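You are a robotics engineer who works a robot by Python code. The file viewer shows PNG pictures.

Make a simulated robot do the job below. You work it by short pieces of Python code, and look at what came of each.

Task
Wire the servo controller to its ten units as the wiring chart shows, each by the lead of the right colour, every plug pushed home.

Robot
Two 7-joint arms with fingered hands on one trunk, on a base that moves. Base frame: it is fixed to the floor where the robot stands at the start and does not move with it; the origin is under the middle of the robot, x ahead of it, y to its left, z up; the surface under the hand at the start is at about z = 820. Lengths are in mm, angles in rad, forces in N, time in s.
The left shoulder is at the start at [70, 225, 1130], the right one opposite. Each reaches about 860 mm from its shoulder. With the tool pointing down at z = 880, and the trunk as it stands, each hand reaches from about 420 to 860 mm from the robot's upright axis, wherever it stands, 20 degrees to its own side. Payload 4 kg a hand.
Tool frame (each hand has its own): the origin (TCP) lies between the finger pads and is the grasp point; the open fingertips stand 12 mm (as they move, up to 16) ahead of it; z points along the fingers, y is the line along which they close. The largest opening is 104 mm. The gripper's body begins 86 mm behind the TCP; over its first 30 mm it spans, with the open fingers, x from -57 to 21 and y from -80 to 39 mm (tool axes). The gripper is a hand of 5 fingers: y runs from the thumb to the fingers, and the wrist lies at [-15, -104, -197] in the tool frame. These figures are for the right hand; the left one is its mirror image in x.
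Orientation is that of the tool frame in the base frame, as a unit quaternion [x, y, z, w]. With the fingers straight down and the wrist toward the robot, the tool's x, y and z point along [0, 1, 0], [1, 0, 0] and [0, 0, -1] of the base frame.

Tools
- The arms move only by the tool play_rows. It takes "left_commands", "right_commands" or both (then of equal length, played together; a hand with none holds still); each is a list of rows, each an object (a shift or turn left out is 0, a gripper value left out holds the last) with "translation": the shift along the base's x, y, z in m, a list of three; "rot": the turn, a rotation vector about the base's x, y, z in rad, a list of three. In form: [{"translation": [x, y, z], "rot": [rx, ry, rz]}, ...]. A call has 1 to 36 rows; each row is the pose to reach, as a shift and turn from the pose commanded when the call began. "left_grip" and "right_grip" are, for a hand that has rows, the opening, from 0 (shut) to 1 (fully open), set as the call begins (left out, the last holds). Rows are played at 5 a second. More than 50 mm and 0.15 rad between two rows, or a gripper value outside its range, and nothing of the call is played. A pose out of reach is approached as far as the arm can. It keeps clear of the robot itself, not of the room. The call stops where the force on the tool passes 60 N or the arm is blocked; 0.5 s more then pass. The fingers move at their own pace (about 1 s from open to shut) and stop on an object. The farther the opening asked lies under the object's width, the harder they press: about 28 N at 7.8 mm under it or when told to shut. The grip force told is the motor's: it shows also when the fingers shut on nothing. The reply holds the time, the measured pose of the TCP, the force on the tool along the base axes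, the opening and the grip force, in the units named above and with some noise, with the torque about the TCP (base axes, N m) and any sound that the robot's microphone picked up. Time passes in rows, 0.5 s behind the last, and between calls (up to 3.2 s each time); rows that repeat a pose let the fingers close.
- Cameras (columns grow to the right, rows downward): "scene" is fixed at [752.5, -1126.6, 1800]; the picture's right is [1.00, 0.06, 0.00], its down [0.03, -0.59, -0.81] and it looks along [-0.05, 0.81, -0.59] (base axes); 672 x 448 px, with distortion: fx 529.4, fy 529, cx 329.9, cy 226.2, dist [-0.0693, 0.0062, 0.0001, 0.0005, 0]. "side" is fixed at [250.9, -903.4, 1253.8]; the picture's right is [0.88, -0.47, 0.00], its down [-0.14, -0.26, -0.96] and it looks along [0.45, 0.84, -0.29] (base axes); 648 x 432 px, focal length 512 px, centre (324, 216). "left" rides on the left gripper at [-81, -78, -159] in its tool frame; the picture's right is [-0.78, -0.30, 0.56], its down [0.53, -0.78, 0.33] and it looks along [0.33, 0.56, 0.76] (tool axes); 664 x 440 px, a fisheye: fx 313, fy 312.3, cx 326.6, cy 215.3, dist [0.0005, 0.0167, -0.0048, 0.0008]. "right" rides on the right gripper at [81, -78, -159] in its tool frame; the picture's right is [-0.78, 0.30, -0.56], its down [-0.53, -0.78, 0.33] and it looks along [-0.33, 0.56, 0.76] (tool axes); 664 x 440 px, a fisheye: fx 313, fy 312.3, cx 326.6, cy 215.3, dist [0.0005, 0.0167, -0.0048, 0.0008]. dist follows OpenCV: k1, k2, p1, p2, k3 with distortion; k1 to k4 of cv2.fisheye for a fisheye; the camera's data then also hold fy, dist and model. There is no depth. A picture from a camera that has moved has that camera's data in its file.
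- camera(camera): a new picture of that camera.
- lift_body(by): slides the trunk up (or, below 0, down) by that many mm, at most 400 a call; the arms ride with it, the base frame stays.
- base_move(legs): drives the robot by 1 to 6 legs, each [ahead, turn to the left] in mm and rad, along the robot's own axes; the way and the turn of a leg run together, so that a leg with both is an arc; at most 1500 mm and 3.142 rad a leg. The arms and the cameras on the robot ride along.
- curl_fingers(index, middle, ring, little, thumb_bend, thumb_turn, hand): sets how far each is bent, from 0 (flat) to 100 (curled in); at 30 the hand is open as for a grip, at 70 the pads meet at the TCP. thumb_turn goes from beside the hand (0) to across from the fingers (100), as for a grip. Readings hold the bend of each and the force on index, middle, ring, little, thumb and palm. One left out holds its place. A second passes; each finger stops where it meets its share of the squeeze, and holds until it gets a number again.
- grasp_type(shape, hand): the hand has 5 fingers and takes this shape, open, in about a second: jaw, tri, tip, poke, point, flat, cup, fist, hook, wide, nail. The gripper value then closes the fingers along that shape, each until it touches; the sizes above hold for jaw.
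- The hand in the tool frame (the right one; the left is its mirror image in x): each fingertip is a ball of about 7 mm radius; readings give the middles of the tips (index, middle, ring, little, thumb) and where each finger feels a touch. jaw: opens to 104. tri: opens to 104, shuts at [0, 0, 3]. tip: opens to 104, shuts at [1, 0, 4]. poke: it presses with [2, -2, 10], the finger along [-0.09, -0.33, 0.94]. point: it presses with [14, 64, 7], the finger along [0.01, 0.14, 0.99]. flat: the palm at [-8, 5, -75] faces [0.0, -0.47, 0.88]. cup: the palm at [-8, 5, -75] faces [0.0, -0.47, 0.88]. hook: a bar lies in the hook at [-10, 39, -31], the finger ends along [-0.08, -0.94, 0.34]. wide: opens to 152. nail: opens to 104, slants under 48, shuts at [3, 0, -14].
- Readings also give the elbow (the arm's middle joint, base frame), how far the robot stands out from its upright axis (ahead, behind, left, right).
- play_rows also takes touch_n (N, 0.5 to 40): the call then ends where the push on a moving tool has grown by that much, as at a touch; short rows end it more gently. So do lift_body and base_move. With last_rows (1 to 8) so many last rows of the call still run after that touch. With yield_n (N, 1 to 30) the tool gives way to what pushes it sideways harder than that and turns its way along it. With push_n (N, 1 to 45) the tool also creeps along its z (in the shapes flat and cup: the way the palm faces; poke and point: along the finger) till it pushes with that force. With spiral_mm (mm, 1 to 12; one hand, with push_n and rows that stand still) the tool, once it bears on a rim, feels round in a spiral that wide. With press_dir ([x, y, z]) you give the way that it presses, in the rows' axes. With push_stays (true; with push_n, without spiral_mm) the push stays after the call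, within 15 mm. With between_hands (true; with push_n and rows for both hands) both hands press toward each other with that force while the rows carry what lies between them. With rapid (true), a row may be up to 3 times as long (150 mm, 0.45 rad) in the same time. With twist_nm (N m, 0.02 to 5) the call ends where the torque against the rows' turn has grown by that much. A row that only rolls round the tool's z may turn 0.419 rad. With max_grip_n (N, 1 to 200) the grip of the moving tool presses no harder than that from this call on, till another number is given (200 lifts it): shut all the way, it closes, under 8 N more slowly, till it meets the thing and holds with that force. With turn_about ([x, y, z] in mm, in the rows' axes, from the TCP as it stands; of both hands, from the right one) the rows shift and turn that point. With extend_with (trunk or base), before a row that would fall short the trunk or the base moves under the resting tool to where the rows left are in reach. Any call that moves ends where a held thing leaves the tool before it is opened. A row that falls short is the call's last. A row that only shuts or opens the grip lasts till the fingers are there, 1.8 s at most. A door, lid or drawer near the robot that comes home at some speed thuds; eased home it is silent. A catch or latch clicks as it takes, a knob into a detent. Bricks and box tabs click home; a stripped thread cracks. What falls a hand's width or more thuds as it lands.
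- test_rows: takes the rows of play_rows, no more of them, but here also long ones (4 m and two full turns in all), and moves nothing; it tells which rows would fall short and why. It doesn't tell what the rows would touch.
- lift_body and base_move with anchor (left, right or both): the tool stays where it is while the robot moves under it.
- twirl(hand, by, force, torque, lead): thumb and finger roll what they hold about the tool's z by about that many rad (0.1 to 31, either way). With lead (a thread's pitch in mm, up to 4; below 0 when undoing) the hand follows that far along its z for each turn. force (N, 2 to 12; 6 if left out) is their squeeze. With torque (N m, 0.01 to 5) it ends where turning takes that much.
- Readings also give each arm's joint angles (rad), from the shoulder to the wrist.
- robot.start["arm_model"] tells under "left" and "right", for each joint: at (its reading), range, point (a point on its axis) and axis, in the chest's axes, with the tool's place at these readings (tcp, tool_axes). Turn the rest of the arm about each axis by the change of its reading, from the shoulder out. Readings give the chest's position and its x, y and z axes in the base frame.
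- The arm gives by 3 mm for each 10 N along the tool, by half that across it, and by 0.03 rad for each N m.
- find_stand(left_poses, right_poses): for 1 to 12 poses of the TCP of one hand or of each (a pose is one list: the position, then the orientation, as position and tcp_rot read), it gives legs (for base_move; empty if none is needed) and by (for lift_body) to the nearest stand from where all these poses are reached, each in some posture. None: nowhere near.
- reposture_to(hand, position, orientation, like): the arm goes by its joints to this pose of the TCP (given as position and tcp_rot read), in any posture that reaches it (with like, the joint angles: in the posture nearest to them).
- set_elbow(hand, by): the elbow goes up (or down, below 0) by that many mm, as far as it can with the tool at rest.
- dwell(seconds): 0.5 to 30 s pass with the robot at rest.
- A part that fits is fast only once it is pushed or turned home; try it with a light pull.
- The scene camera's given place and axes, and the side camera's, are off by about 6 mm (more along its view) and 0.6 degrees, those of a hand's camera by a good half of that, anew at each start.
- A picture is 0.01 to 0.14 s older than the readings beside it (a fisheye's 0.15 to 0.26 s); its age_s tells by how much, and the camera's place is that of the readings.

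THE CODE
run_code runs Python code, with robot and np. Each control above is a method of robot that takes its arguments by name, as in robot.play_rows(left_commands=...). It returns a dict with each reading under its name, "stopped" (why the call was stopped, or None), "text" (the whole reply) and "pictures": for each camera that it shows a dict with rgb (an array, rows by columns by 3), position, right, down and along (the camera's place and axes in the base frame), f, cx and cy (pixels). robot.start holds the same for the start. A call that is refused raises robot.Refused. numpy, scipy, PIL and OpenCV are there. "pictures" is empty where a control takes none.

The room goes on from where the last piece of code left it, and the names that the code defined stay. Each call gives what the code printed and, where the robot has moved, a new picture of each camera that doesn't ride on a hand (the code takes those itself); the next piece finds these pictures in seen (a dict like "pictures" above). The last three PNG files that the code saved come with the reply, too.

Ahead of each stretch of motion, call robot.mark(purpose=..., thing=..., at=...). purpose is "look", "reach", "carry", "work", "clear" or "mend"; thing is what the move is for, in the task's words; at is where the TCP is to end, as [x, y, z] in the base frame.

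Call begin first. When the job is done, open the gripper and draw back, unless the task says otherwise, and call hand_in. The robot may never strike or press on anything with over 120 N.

Request:
begin()

```text
The code runs in /workdir/runs/start0.
clock: 0.0
left_position: [545.5, 146.7, 1231.1]
left_tcp_rot: [0.707, 0.707, 0.0, 0.0]
left_wrist_force: [-0.5, 0.3, 0.7]
left_ft_torque: [0.01, 0.0, 0.01]
left_opening: 103.5
left_grip_force: 0.0
left_shape: jaw
left_bend: [30.0, 30.0, 30.0, 30.0, 30.0, 97.0]
left_finger forces: [0.1, 0.0, 0.1, 0.1, 0.1, 0.0]
left_fingertips: [[-6.1, 58.1, 2.4], [11.3, 58.5, 3.4], [27.6, 59.7, -0.2], [42.1, 57.2, -19.1], [-0.2, -58.5, 2.2]]
left_joint angles: [1.798, 0.49, -0.894, 1.58, 1.168, -2.011, 0.869]
left_elbow: [357.8, 367.0, 1208.9]
right_position: [524.5, -328.7, 1243.1]
right_tcp_rot: [0.707, 0.707, 0.0, 0.0]
right_wrist_force: [-0.6, 0.2, 0.6]
right_ft_torque: [0.01, -0.03, 0.01]
right_opening: 103.5
right_grip_force: 0.0
right_shape: jaw
right_bend: [30.0, 30.0, 30.0, 30.0, 30.0, 97.0]
right_finger forces: [0.0, 0.0, 0.0, 0.0, 0.1, 0.0]
right_fingertips: [[6.8, 58.8, 3.1], [-11.5, 59.4, 4.1], [-27.6, 58.9, 0.1], [-42.6, 57.2, -18.2], [0.5, -59.1, 2.0]]
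right_joint angles: [1.777, 0.874, -0.792, 1.566, -1.876, 1.983, -2.625]
right_elbow: [285.1, -471.4, 1190.1]
trunk travel left (down, up): [-625.0, 315.0]
robot x, y, heading: [0.8, -2.2, -0.006]
stands out: [621.0, 270.0, 447.0, 548.0]
chest position: [-0.1, 0.9, 1130.2]
chest axes: [[1.0, 0.0, -0.0002], [0.0, 1.0, 0.0001], [0.0002, -0.0001, 1.0]]
at 0 s; pictures: scene, side
```

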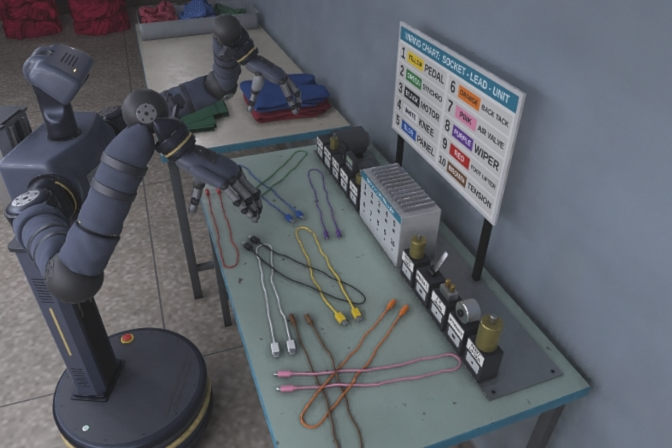

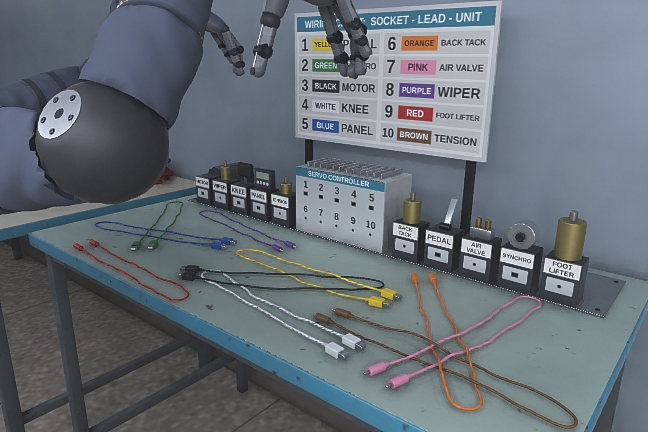

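```python
from PIL import Image
import cv2, json
print(robot.start.keys())
for k,v in robot.start['pictures'].items():
    print(k,{a:(b if a!='rgb' else b.shape) for a,b in v.items()})
P={}
for c in ['scene','side','left','right']:
    r=robot.camera(camera=c)
    P[c]=r['pictures'][c]
    print(c,{a:(b if a!='rgb' else b.shape) for a,b in P[c].items()})
def save(im,name,s=2):
    Image.fromarray(im).resize((int(im.shape[1]*s),int(im.shape[0]*s)),Image.LANCZOS).save(name)
save(P['left']['rgb'],'l.png');save(P['right']['rgb'],'r.png');save(P['side']['rgb'],'s.png')
print(robot.start['arm_model'])
```

```text
dict_keys(['stopped', 'text', 'clock', 'left_position', 'left_tcp_rot', 'left_wrist_force', 'left_ft_torque', 'left_opening', 'left_grip_force', 'left_shape', 'left_bend', 'left_finger forces', 'left_fingertips', 'left_joint angles', 'left_elbow', 'right_position', 'right_tcp_rot', 'right_wrist_force', 'right_ft_torque', 'right_opening', 'right_grip_force', 'right_shape', 'right_bend', 'right_finger forces', 'right_fingertips', 'right_joint angles', 'right_elbow', 'trunk travel left (down, up)', 'robot x, y, heading', 'stands out', 'chest position', 'chest axes', 'pictures', 'arm_model'])
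scene {'position': array([  752.5, -1126.6,  1800. ]), 'right': array([0.9984, 0.0559, 0.    ]), 'down': array([ 0.0331, -0.5903, -0.8065]), 'along': array([-0.0451,  0.8052, -0.5912]), 'f': 529.4, 'cx': 329.9, 'cy': 226.2, 'fy': 529.0, 'dist': array([-0.0693,  0.0062,  0.0001,  0.0005,  0.    ]), 'model': 'radial', 'age_s': 0.099, 'rgb': (448, 672, 3)}
right {'position': array([ 445.8, -248.7, 1399.7]), 'right': array([ 0.2964, -0.7757,  0.5573]), 'down': array([-0.7765, -0.5354, -0.3323]), 'along': array([ 0.5561, -0.3343, -0.7609]), 'f': 313.0, 'cx': 326.6, 'cy': 215.3, 'fy': 312.3, 'dist': array([ 0.0005,  0.0167, -0.0048,  0.0008]), 'model': 'fisheye', 'age_s': 0.178, 'rgb': (440, 664, 3)}
left {'position': array([ 467.3,   66.3, 1389.9]), 'right': array([-0.296 , -0.7768, -0.5559]), 'down': array([-0.7776,  0.5339, -0.3319]), 'along': array([ 0.5547,  0.334 , -0.7621]), 'f': 313.0, 'cx': 326.6, 'cy': 215.3, 'fy': 312.3, 'dist': array([ 0.0005,  0.0167, -0.0048,  0.0008]), 'model': 'fisheye', 'age_s': 0.201, 'rgb': (440, 664, 3)}
side {'position': array([ 250.9, -903.4, 1253.8]), 'right': array([ 0.8831, -0.4691,  0.    ]), 'down': array([-0.1367, -0.2574, -0.9566]), 'along': array([ 0.4487,  0.8448, -0.2915]), 'f': 511.6, 'cx': 324.0, 'cy': 216.0, 'age_s': 0.1, 'rgb': (432, 648, 3)}
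scene {'position': array([  752.5, -1126.6,  1800. ]), 'right': array([0.9984, 0.0559, 0.    ]), 'down': array([ 0.0331, -0.5903, -0.8065]), 'along': array([-0.0451,  0.8052, -0.5912]), 'f': 529.4, 'cx': 329.9, 'cy': 226.2, 'fy': 529.0, 'dist': array([-0.0693,  0.0062,  0.0001,  0.0005,  0.    ]), 'model': 'radial', 'age_s': 0.099, 'rgb': (448, 672, 3)}
side {'position': array([ 250.9, -903.4, 1253.8]), 'right': array([ 0.8831, -0.4691,  0.    ]), 'down': array([-0.1367, -0.2574, -0.9566]), 'along': array([ 0.4487,  0.8448, -0.2915]), 'f': 511.6, 'cx': 324.0, 'cy': 216.0, 'age_s': 0.1, 'rgb': (432, 648, 3)}
left {'position': array([ 467.3,   66.3, 1389.9]), 'right': array([-0.296 , -0.7768, -0.5559]), 'down': array([-0.7776,  0.5339, -0.3319]), 'along': array([ 0.5547,  0.334 , -0.7621]), 'f': 313.0, 'cx': 326.6, 'cy': 215.3, 'fy': 312.3, 'dist': array([ 0.0005,  0.0167, -0.0048,  0.0008]), 'model': 'fisheye', 'age_s': 0.201, 'rgb': (440, 664, 3)}
right {'position': array([ 445.8, -248.7, 1399.7]), 'right': array([ 0.2964, -0.7757,  0.5573]), 'down': array([-0.7765, -0.5354, -0.3323]), 'along': array([ 0.5561, -0.3343, -0.7609]), 'f': 313.0, 'cx': 326.6, 'cy': 215.3, 'fy': 312.3, 'dist': array([ 0.0005,  0.0167, -0.0048,  0.0008]), 'model': 'fisheye', 'age_s': 0.178, 'rgb': (440, 664, 3)}
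{'left': {'at': [1.79769, 0.49114, -0.89448, 1.57917, 1.16763, -2.0101, 0.8697], 'range': [[-1.15192, 2.96706], [-0.40143, 2.56563], [-2.56563, 2.56563], [0.03491, 2.51327], [-2.86234, 2.86234], [-2.00713, 2.00713], [-3.00197, 3.00197]], 'point': [[69.8, 155.1, 0.1], [69.8, 225.1, 0.1], [154.8, 271.8, 19.7], [357.6, 367.0, 79.4], [395.7, 307.7, 152.1], [440.0, 161.9, 297.7], [473.1, 161.9, 253.8]], 'axis': [[0.0, -1.0, 0.0001], [-0.2252, 0.0001, 0.9743], [-0.8591, -0.4717, -0.1985], [0.4633, -0.552, -0.6933], [-0.2102, 0.6916, -0.6911], [-0.6101, -0.6451, -0.46], [-0.602, 0.0, 0.7985]], 'slides': [False, False, False, False, False, False, False], 'tcp': [544.5, 146.9, 100.5], 'tool_axes': [[0.0, 1.0, 0.0], [1.0, 0.0, 0.0002], [0.0002, 0.0, -1.0]]}, 'right': {'at': [1.77709, 0.87424, -0.7929, 1.56486, -1.8764, 1.98339, -2.62515], 'range': [[-1.15192, 2.96706], [-0.40143, 2.56563], [-2.56563, 2.56563], [0.03491, 2.51327], [-2.86234, 2.86234], [-2.00713, 2.00713], [-3.00197, 3.00197]], 'point': [[69.8, -154.9, 0.1], [69.8, -224.9, 0.1], [131.9, -300.9, 13.1], [284.8, -468.9, 59.5], [336.5, -439.4, 141.4], [419.7, -344.0, 309.9], [452.8, -344.0, 266.0]], 'axis': [[0.0, -1.0, 0.0001], [0.2051, -0.0001, -0.9788], [0.6279, -0.7671, 0.1316], [-0.6729, -0.4502, 0.587], [0.3947, 0.4526, 0.7996], [-0.3941, 0.8695, -0.2976], [0.602, -0.0004, -0.7985]], 'slides': [False, False, False, False, False, False, False], 'tcp': [524.2, -329.1, 112.7], 'tool_axes': [[0.0002, 1.0, -0.0003], [1.0, -0.0002, 0.0003], [0.0003, -0.0003, -1.0]]}}
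at 0 s; pictures: l.png, r.png, s.png
```

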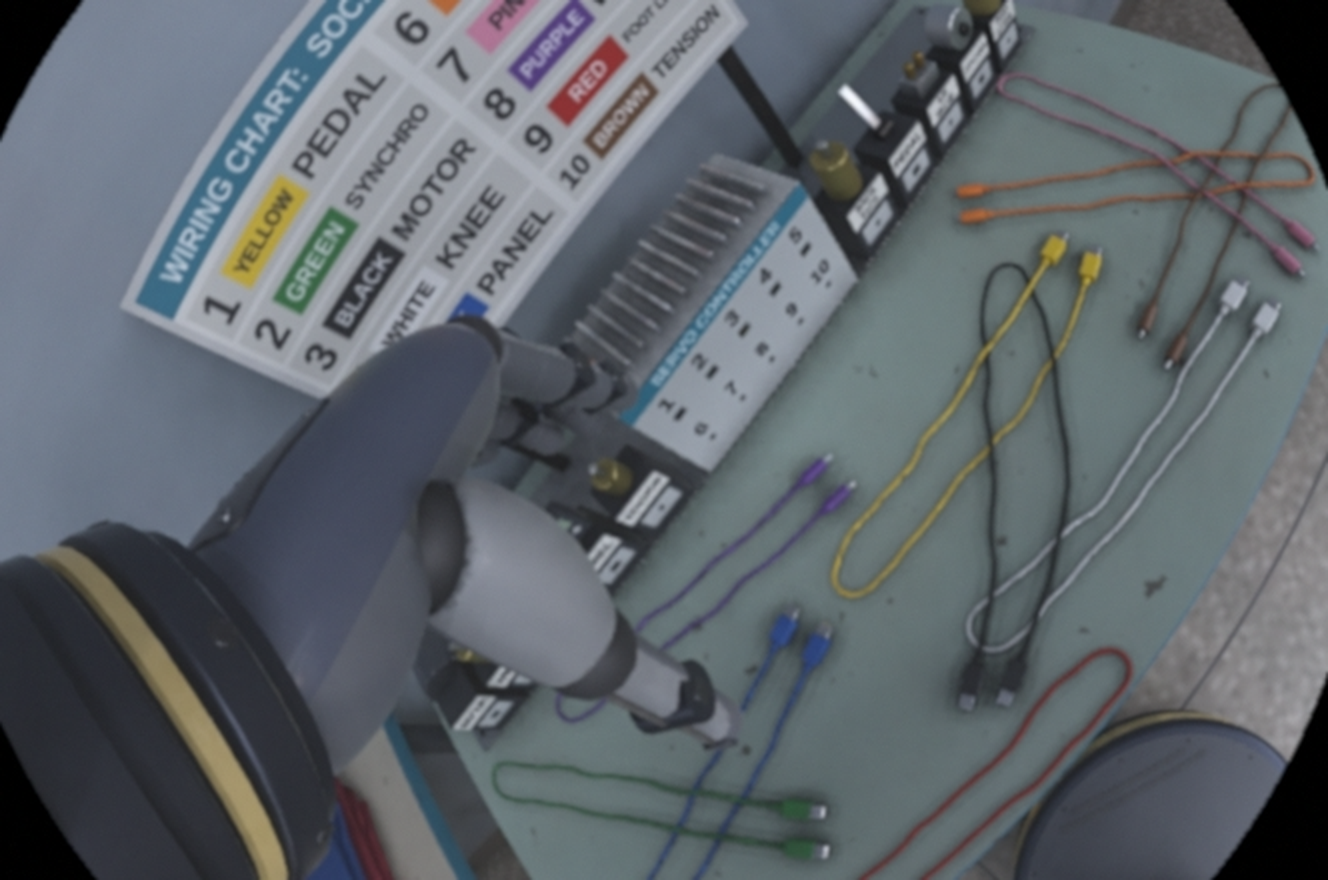

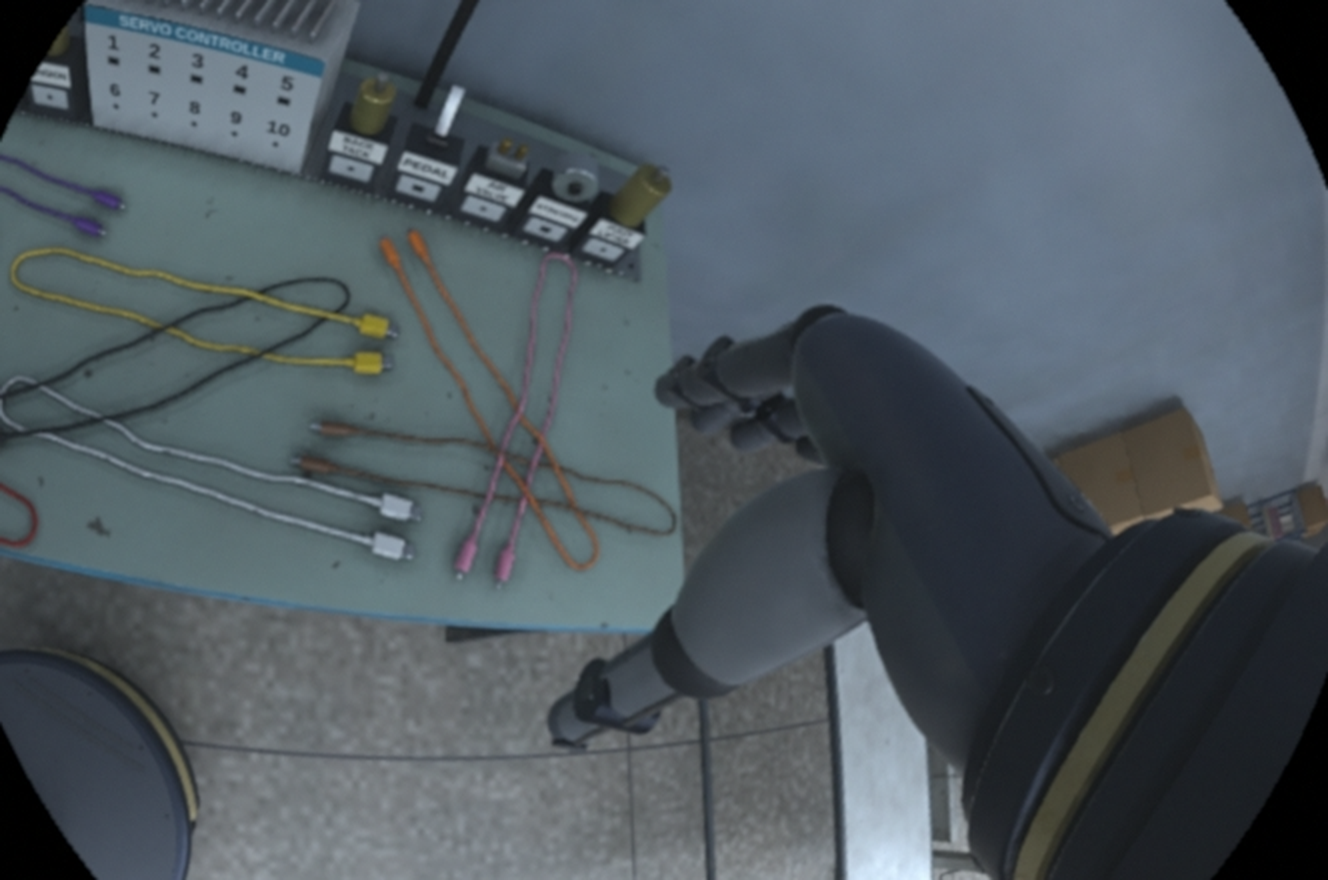

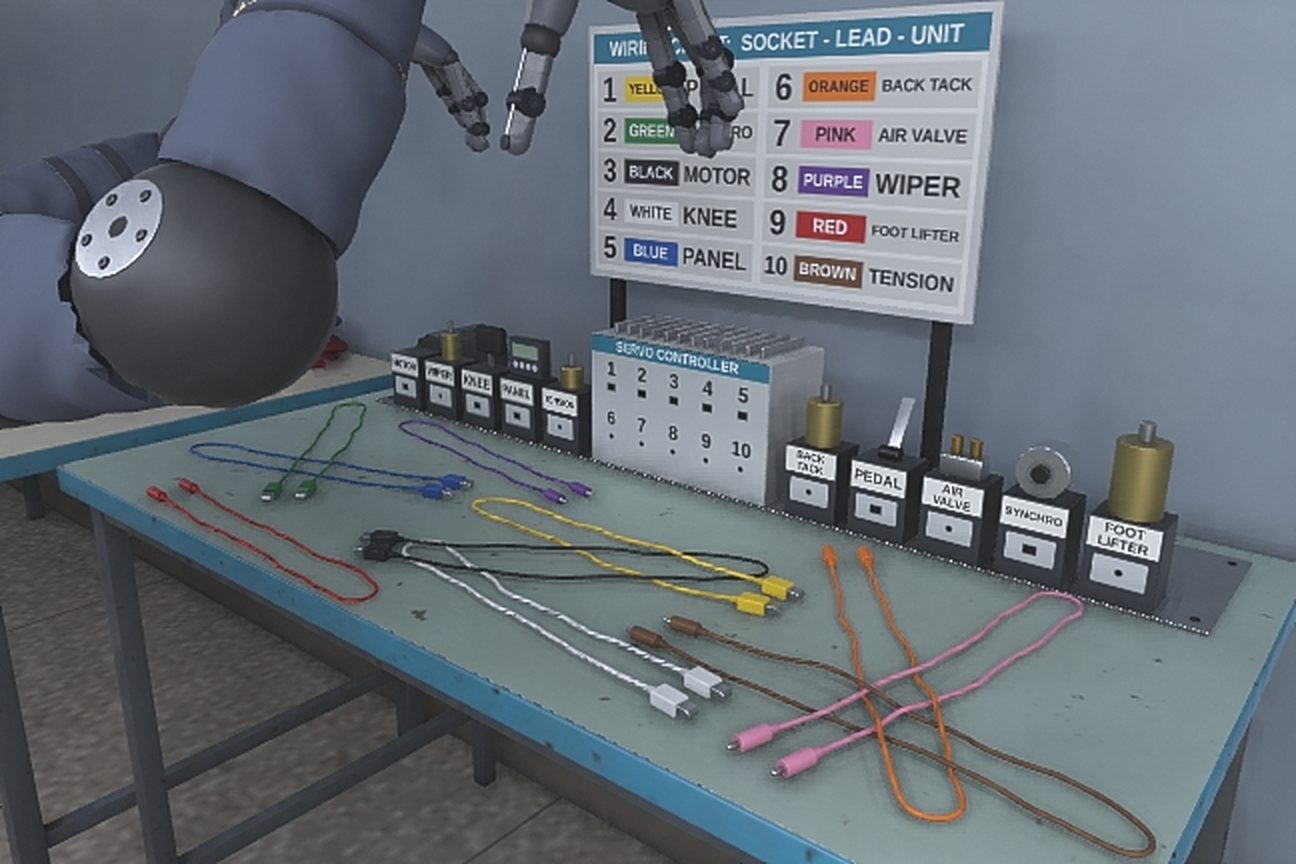

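```python
import numpy as np, cv2, time
from scipy.spatial.transform import Rotation as Ro
from scipy.optimize import least_squares
np.set_printoptions(precision=2,suppress=True,linewidth=160)
def camR(p): return np.array([p['right'],p['down'],p['along']],float)
def proj(p,X):
    X=np.asarray(X,float); sh=X.shape[:-1]
    c=(X.reshape(-1,3)-p['position'])@camR(p).T
    m=p.get('model'); fy=p.get('fy',p['f'])
    if m=='fisheye':
        r=np.hypot(c[:,0],c[:,1]); th=np.arctan2(r,c[:,2]); k=p['dist']
        td=th*(1+k[0]*th**2+k[1]*th**4+k[2]*th**6+k[3]*th**8)
        x=c[:,0]/np.maximum(r,1e-9)*td; y=c[:,1]/np.maximum(r,1e-9)*td
    else:
        x=c[:,0]/c[:,2]; y=c[:,1]/c[:,2]
        if m=='radial':
            k1,k2,p1,p2,k3=p['dist']; r2=x*x+y*y; g=1+k1*r2+k2*r2**2+k3*r2**3
            x,y=x*g+2*p1*x*y+p2*(r2+2*x*x), y*g+p1*(r2+2*y*y)+2*p2*x*y
    return np.stack([p['f']*x+p['cx'],fy*y+p['cy']],-1).reshape(*sh,2)
def ray(p,uv):
    u,v=uv; fy=p.get('fy',p['f']); x=(u-p['cx'])/p['f']; y=(v-p['cy'])/fy; m=p.get('model')
    if m=='fisheye':
        td=np.hypot(x,y); th=td; k=p['dist']
        for i in range(20): th=td/(1+k[0]*th**2+k[1]*th**4+k[2]*th**6+k[3]*th**8)
        d=np.array([x/max(td,1e-9)*np.sin(th),y/max(td,1e-9)*np.sin(th),np.cos(th)])
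    else:
        if m=='radial':
            q=cv2.undistortPoints(np.array([[[x,y]]],float),np.eye(3),np.array(p['dist'],float))[0,0]; x,y=q
        d=np.array([x,y,1.]); d/=np.linalg.norm(d)
    d=camR(p).T@d
    return d/np.linalg.norm(d)
def onz(p,uv,z):
    d=ray(p,uv); return p['position']+d*(z-p['position'][2])/d[2]
def onplane(p,uv,p0,n):
    d=ray(p,uv); return p['position']+d*((np.array(p0)-p['position'])@n)/(d@n)
def tri(obs):
    A=np.zeros((3,3));b=np.zeros(3)
    for p,uv in obs:
        d=ray(p,uv);M=np.eye(3)-np.outer(d,d);A+=M;b+=M@p['position']
    X=np.linalg.solve(A,b)
    return X,[np.round(proj(p,X)-uv,1).tolist() for p,uv in obs]
def snap(c,n=6):
    ps=[robot.camera(camera=c)['pictures'][c] for i in range(n)]
    p=dict(ps[-1]); p['rgb']=np.mean([q['rgb'].astype(np.float32) for q in ps],0)
    for k in ['position','right','down','along']: p[k]=np.mean([q[k] for q in ps],0)
    return p
def u8(im): return np.clip(im,0,255).astype(np.uint8)
def warp(p,o,ex,ey,w,h,s):
    # o: top-left corner, ex, ey unit dirs, w,h mm, s px per mm
    jj,ii=np.meshgrid(np.arange(int(w*s))/s,np.arange(int(h*s))/s)
    X=np.array(o,float)+jj[...,None]*np.array(ex,float)+ii[...,None]*np.array(ey,float)
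    uv=proj(p,X).astype(np.float32)
    return cv2.remap(p['rgb'].astype(np.float32),uv[...,0],uv[...,1],cv2.INTER_CUBIC)
def crop(p,u0,v0,u1,v1,s,gain=1.0,step=None):
    jj,ii=np.meshgrid(u0+np.arange(int((u1-u0)*s))/s,v0+np.arange(int((v1-v0)*s))/s)
    im=u8(cv2.remap(p['rgb'].astype(np.float32),jj.astype(np.float32),ii.astype(np.float32),cv2.INTER_CUBIC)*gain).copy()
    step=step or (10 if s>=6 else 20 if s>=3 else 50)
    for u in range(int(np.ceil(u0/step))*step,int(u1),step):
        x=int((u-u0)*s); cv2.line(im,(x,0),(x,8),(255,255,0),1); cv2.putText(im,str(u),(x-12,20),0,0.4,(255,255,0),1)
    for v in range(int(np.ceil(v0/step))*step,int(v1),step):
        y=int((v-v0)*s); cv2.line(im,(0,y),(8,y),(255,255,0),1); cv2.putText(im,str(v),(10,y+4),0,0.4,(255,255,0),1)
    return im
def put(im,name): Image.fromarray(u8(im)).save(name)
t=time.time()
P0={c:snap(c,12) for c in ['scene','side','left','right']}
print(time.time()-t, robot.camera(camera='side').get('clock'))
for c in ['scene','side','right']:
    pass
def top(p,z=825):
    im=u8(warp(p,[1100,700,z],[0,-1,0],[-1,0,0],1400,850,1)*1.2).copy()
    for y in range(-600,700,100):
        cv2.line(im,(700-y,0),(700-y,10),(255,255,0),1);cv2.putText(im,str(y),(700-y-12,22),0,0.4,(255,255,0),1)
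    for x in range(300,1100,100):
        cv2.line(im,(0,1100-x),(10,1100-x),(255,255,0),1);cv2.putText(im,str(x),(12,1104-x),0,0.4,(255,255,0),1)
    return im
put(top(P0['scene']),'a.png');put(top(P0['left']),'b.png');put(top(P0['right']),'c.png')
```

```text
43.657060384750366 None
at 0 s; pictures: a.png, b.png, c.png
```

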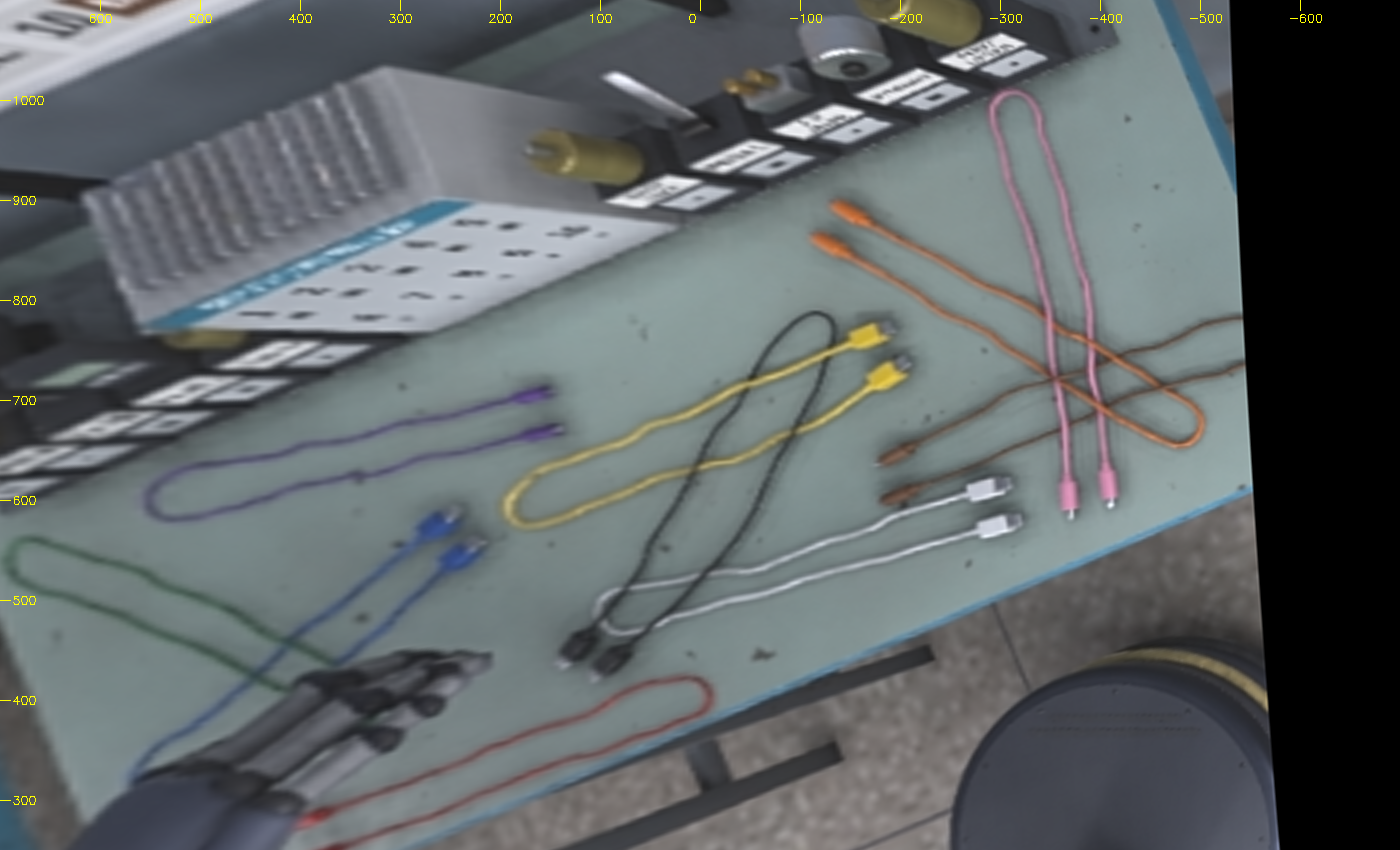

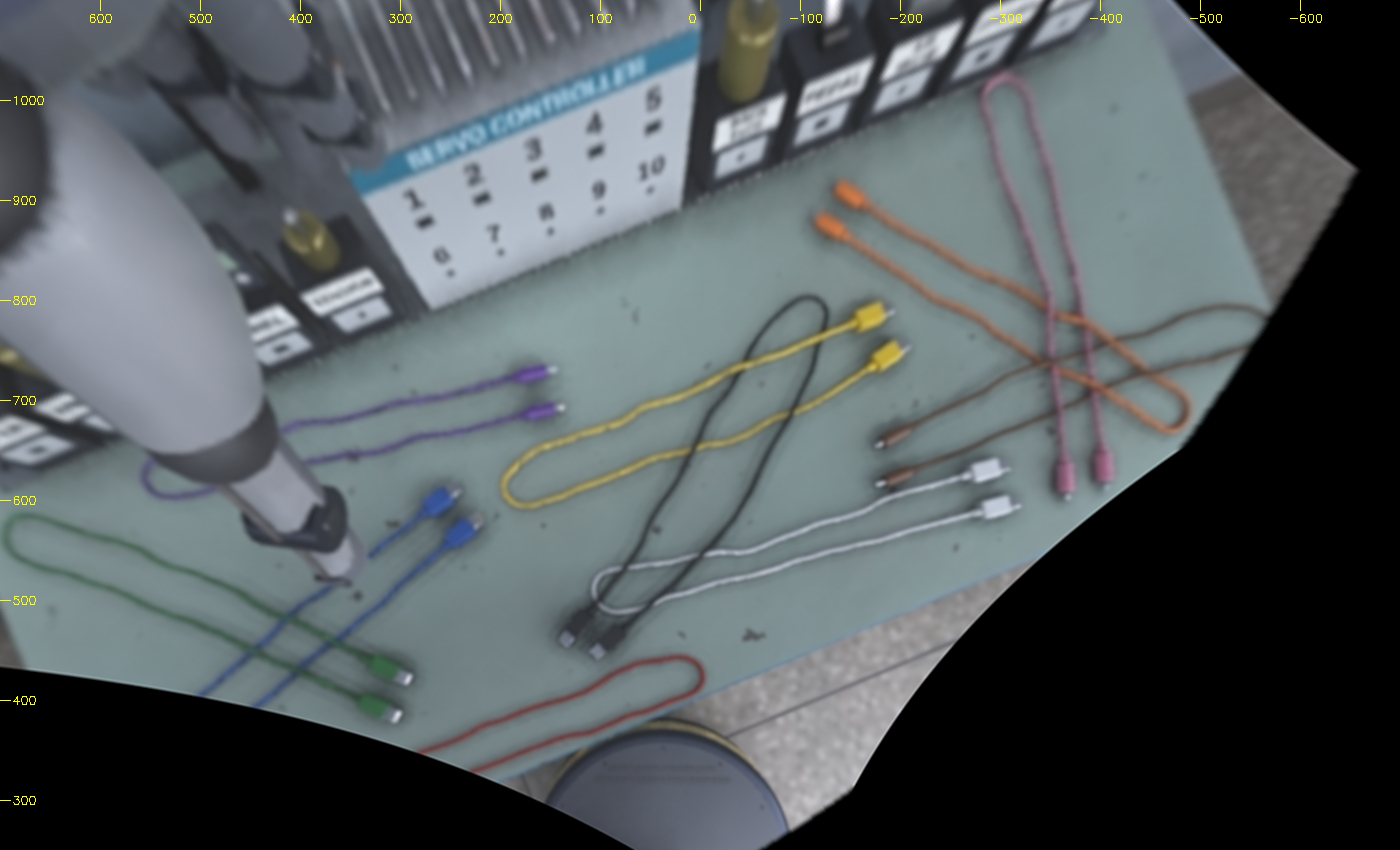

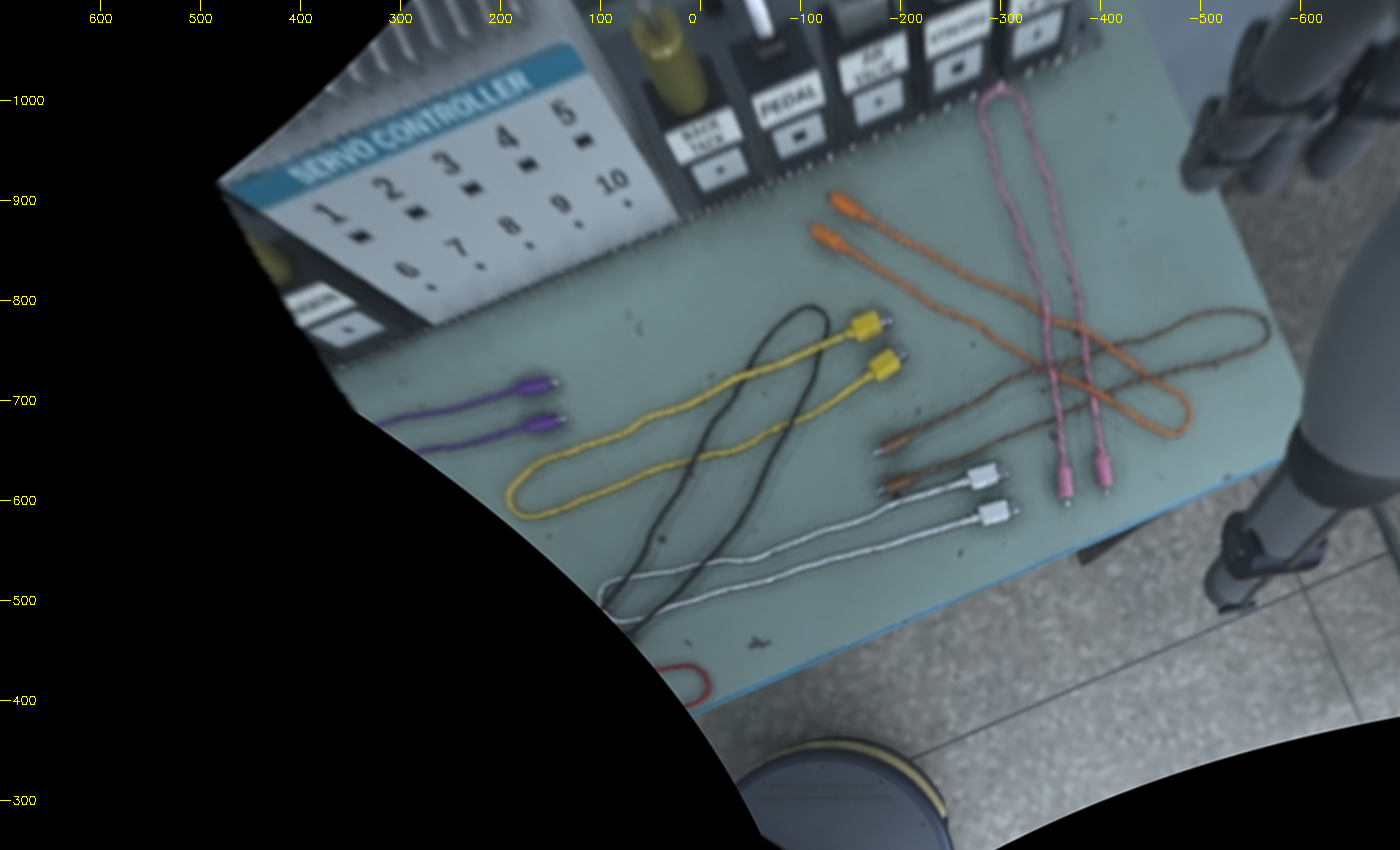

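```python
put(crop(P0['side'],185,150,405,270,6,1.1),'a.png')
put(crop(P0['side'],380,190,620,330,6,1.1),'b.png')
put(crop(P0['right'],0,0,340,150,4,1.3,10),'c.png')
```

```text
at 0 s; pictures: a.png, b.png, c.png
```

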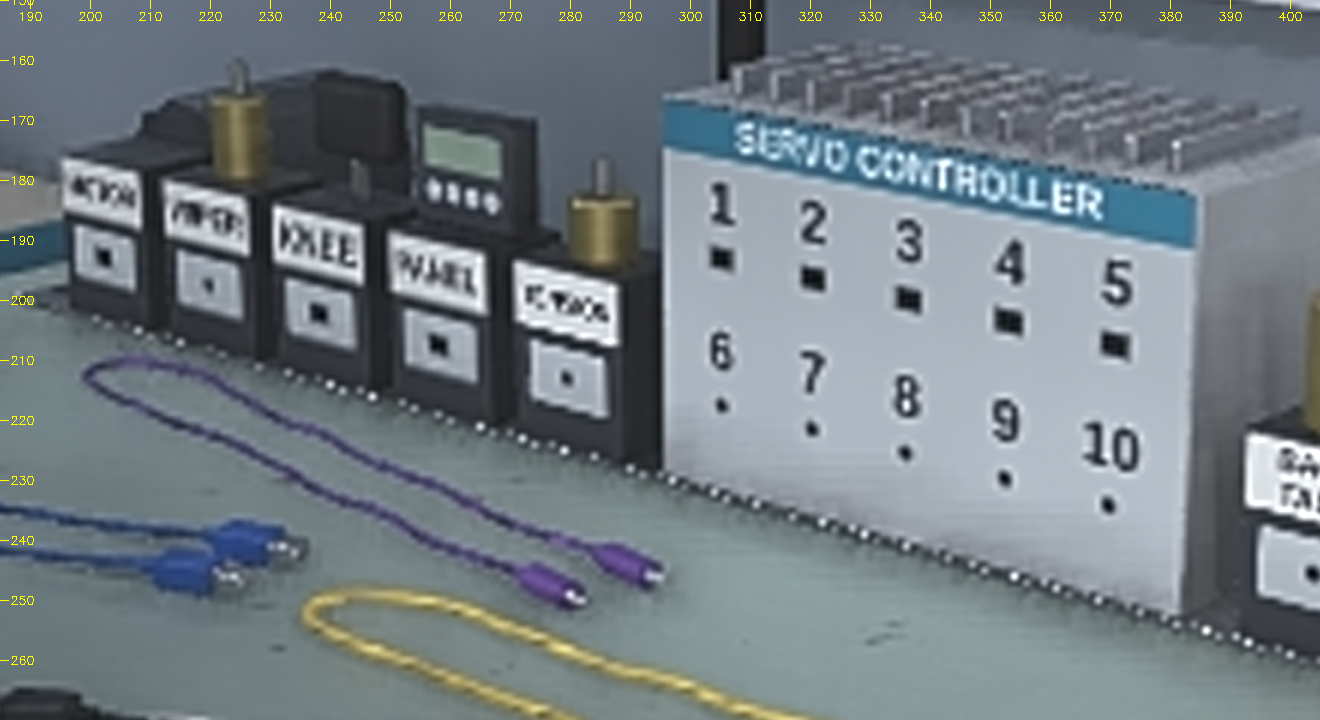

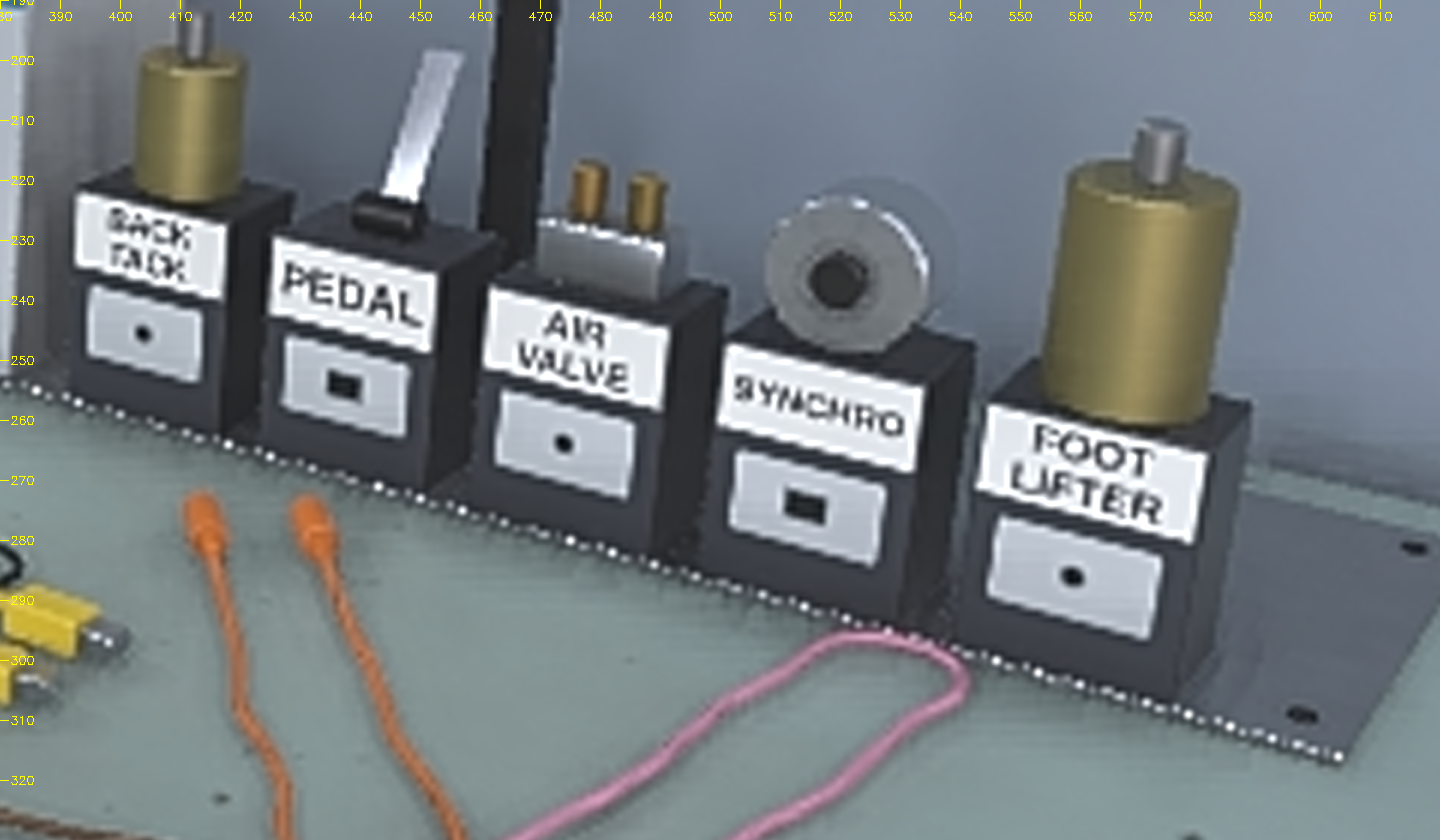

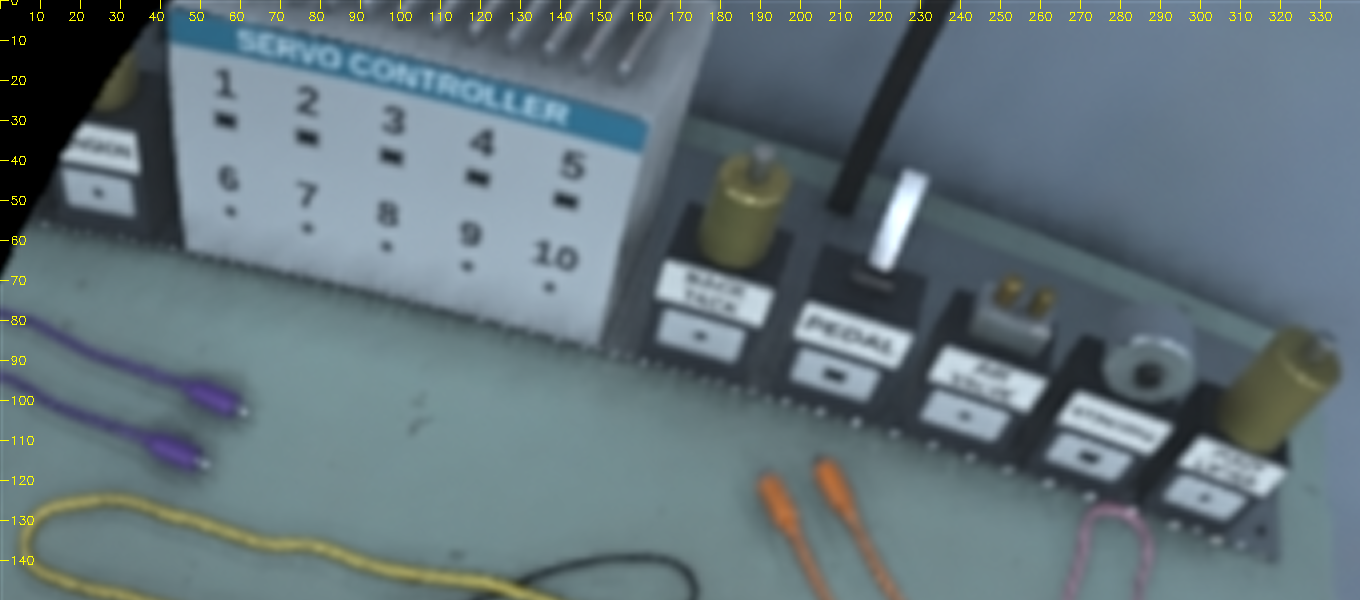

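```python
put(crop(P0['left'],300,0,520,270,4,1.3,10),'a.png')
put(crop(P0['scene'],305,130,505,390,4,1.2,10),'b.png')
put(crop(P0['left'],200,220,440,440,4,1.3,10),'c.png')
```

```text
at 0 s; pictures: a.png, b.png, c.png
```

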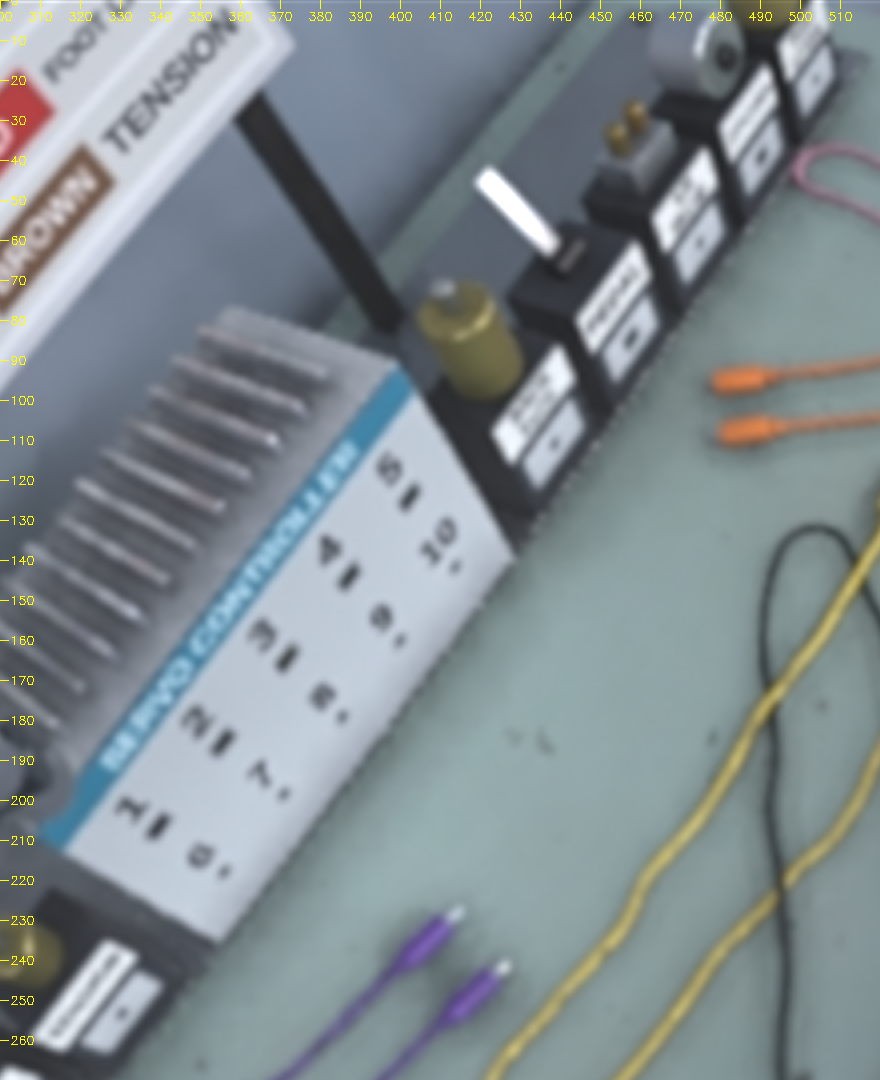

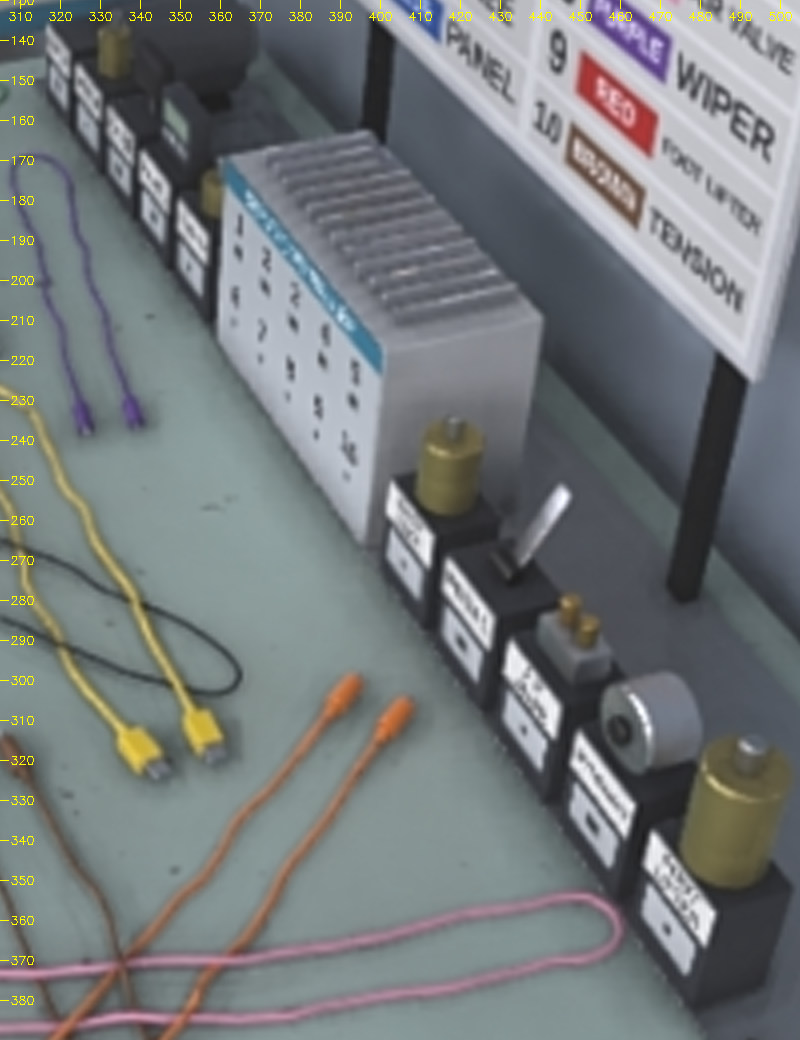

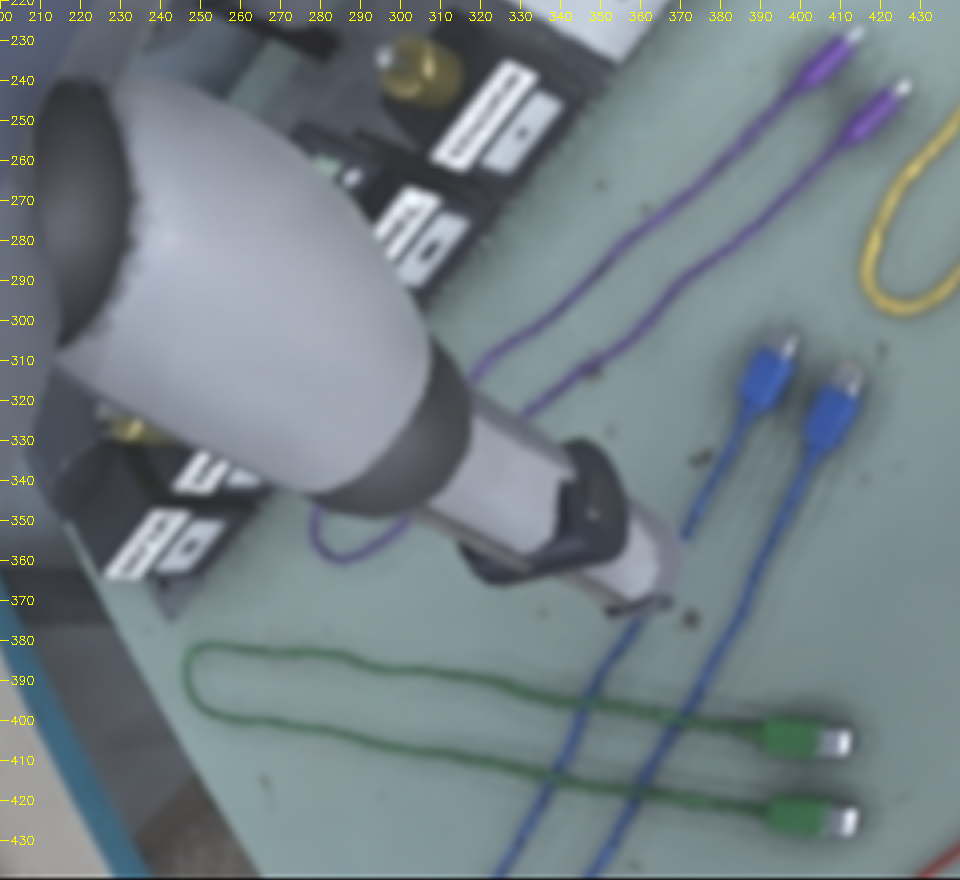

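```python
def blob(p,uv,r=3.0,it=4):
    g=p['rgb'].astype(float).mean(2); u,v=uv
    for i in range(it):
        R=int(np.ceil(r))+1
        x0,y0=int(round(u)),int(round(v))
        ys,xs=np.mgrid[max(0,y0-R):y0+R+1,max(0,x0-R):x0+R+1]
        d=np.hypot(xs-u,ys-v); G=g[ys,xs]
        m=np.clip(r+0.5-d,0,1)
        bg=np.percentile(G[m>0],75)
        w=np.clip(bg-G-0.15*(bg-G[m>0].min()),0,None)*m
        u,v=(w*xs).sum()/w.sum(),(w*ys).sum()/w.sum()
    return np.array([u,v])
raw={'side':(185,150,6,{'MOTOR':(104,257),'WIPER':(208,285),'KNEE':(319,313),'PANEL':(438,344),'TENSION':(567,377),'1':(721,258),'2':(813,278),'3':(908,299),'4':(1009,322),'5':(1115,345),'6':(722,405),'7':(812,429),'8':(906,453),'9':(1005,478),'10':(1108,504)}),
'side2':(380,190,6,{'BACK':(143,333),'PEDAL':(344,385),'AIR':(563,443),'SYNCHRO':(805,507),'FOOT':(1072,576)}),
'right':(0,0,4,{'TENSION':(98,192),'1':(226,120),'2':(307,137),'3':(391,156),'4':(478,177),'5':(566,201),'6':(231,211),'7':(308,228),'8':(387,246),'9':(467,266),'10':(549,288),'BACK':(700,335),'PEDAL':(834,374),'AIR':(964,415),'SYNCHRO':(1089,456),'FOOT':(1205,498)}),
'left':(300,0,4,{'TENSION':(122,1013),'1':(158,826),'2':(222,742),'3':(287,658),'4':(349,577),'5':(409,497),'6':(224,872),'7':(284,794),'8':(343,717),'9':(401,641),'10':(456,567),'BACK':(556,443),'PEDAL':(631,339),'AIR':(700,243),'SYNCHRO':(762,157),'FOOT':(816,78)}),
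'left2':(200,220,4,{'PANEL':(433,248),'MOTOR':(191,546)}),
'scene':(305,130,4,{'1':(238,253),'2':(265,287),'3':(293,323),'4':(323,360),'5':(354,401),'6':(234,322),'7':(260,359),'8':(287,396),'9':(316,435),'10':(347,476),'BACK':(404,564),'PEDAL':(462,641),'AIR':(524,729),'SYNCHRO':(592,825),'FOOT':(667,929),'TENSION':(189,267),'PANEL':(153,217)})}
OBS={}
for c,(u0,v0,s,d) in raw.items():
    cc=c.rstrip('2')
    for k,(a,b) in d.items():
        uv=np.array([u0+a/s,v0+b/s]); usb=k in ['1','2','3','4','5','MOTOR','KNEE','PANEL','PEDAL','SYNCHRO']
        r={'side':4 if usb else 2.5,'right':3.5 if usb else 2,'left':3 if usb else 2,'scene':2 if usb else 1.5}[cc]
        q=blob(P0[cc],uv,r)
        if np.linalg.norm(q-uv)>0.5: print('far',cc,k,q-uv); q=uv
        OBS.setdefault(k,{})[cc]=q
names=list(OBS)
cams=['scene','side','left','right']
def adj(p,x):
    q=dict(p);R=Ro.from_rotvec(x[3:6]).as_matrix()
    q['position']=p['position']+x[:3]
    for k in ['right','down','along']: q[k]=R@p[k]
    return q
multi=[k for k in names if len(OBS[k])>1]
X0=np.array([tri([(P0[c],uv) for c,uv in OBS[k].items()])[0] for k in multi])
def res(x):
    C={c:adj(P0[c],x[6*i:6*i+6]) for i,c in enumerate(cams)}
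    X=x[24:].reshape(-1,3);r=[]
    for k,Xk in zip(multi,X):
        for c,uv in OBS[k].items(): r+=list((proj(C[c],Xk)-uv)/0.2)
    for i,c in enumerate(cams):
        s=1 if i<2 else 0.55
        r+=list(x[6*i:6*i+3]/(4*s))+list(x[6*i+3:6*i+6]/(0.007*s))
    return np.array(r)
s=least_squares(res,np.r_[np.zeros(24),X0.ravel()],x_scale=np.r_[np.tile([1,1,1,.001,.001,.001],4),np.ones(X0.size)])
print(np.sqrt(np.mean(s.fun**2)))
for i,c in enumerate(cams): print(c,s.x[6*i:6*i+3],np.degrees(s.x[6*i+3:6*i+6]))
C0={c:adj(P0[c],s.x[6*i:6*i+6]) for i,c in enumerate(cams)}
SX=dict(zip(multi,s.x[24:].reshape(-1,3)))
A=np.array(list(SX.values())); m=A[:,:2].mean(0); U,S_,Vt=np.linalg.svd(A[:,:2]-m); d=Vt[0]*np.sign(Vt[0][1]); ang=np.arctan2(-d[0],d[1]); print(np.degrees(ang))
n=np.array([np.cos(ang),np.sin(ang),0]); tt=np.array([-np.sin(ang),np.cos(ang),0])
for k in multi: print(k,SX[k],SX[k]@n,SX[k]@tt)
```

```text
far side MOTOR [-0.24  0.45]
far left SYNCHRO [1.24 0.79]
far left FOOT [0.91 1.05]
far left PANEL [-0.87  0.7 ]
far left MOTOR [0.56 0.77]
far scene PEDAL [-0.26  0.47]
far scene TENSION [-1.    0.34]
0.49106569550219464
scene [ 4.21  1.24 -1.22] [-0.07 -0.35 -0.34]
side [-2.09  0.32 -0.39] [-0.24 -0.15  0.12]
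left [-1.21  0.02 -1.3 ] [0.02 0.22 0.28]
right [ 0.57 -0.5   1.79] [ 0.1  -0.2  -0.42]
22.991122943135704
MOTOR [634.06 628.41 855.2 ] 829.1395934050475 330.83693261732174
PANEL [730.68 398.2  854.95] 828.16984000845 81.1718433479463
TENSION [763.07 324.56 853.83] 829.2227466348506 0.7386383107531893
1 [799.64 239.02 925.08] 829.4781273174154 -92.29340065506932
2 [819.26 192.29 925.02] 829.2876025552221 -142.9821975394407
3 [839.03 146.12 924.68] 829.4560277123329 -193.2022155804021
4 [858.39  99.46 924.98] 829.0563208478745 -243.7175382431354
5 [878.24  53.02 924.61] 829.1828197013328 -294.22122990734636
6 [799.23 239.34 859.46] 829.2207127533637 -91.84432785321499
7 [819.14 192.68 859.19] 829.3289070270333 -142.57310351108708
8 [838.81 146.2  858.98] 829.282042310854 -193.0467404871081
9 [858.55  99.69 858.87] 829.2919380505136 -243.56635459323394
10 [878.12  53.36 858.58] 829.2108424115221 -293.86603982141446
BACK [914.19 -32.39 852.29] 828.9211214681701 -386.8854823997085
PEDAL [ 946.83 -108.18  852.13] 829.3689693991574 -469.4082501180307
AIR [ 978.97 -184.63  851.38] 829.0896524829512 -552.3346178604032
SYNCHRO [1011.22 -261.02  851.15] 828.9431998276318 -635.2581500010888
FOOT [1043.61 -337.44  851.1 ] 828.9117951938717 -718.2578241012682
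at 0 s; pictures: none, as the robot has not moved
```

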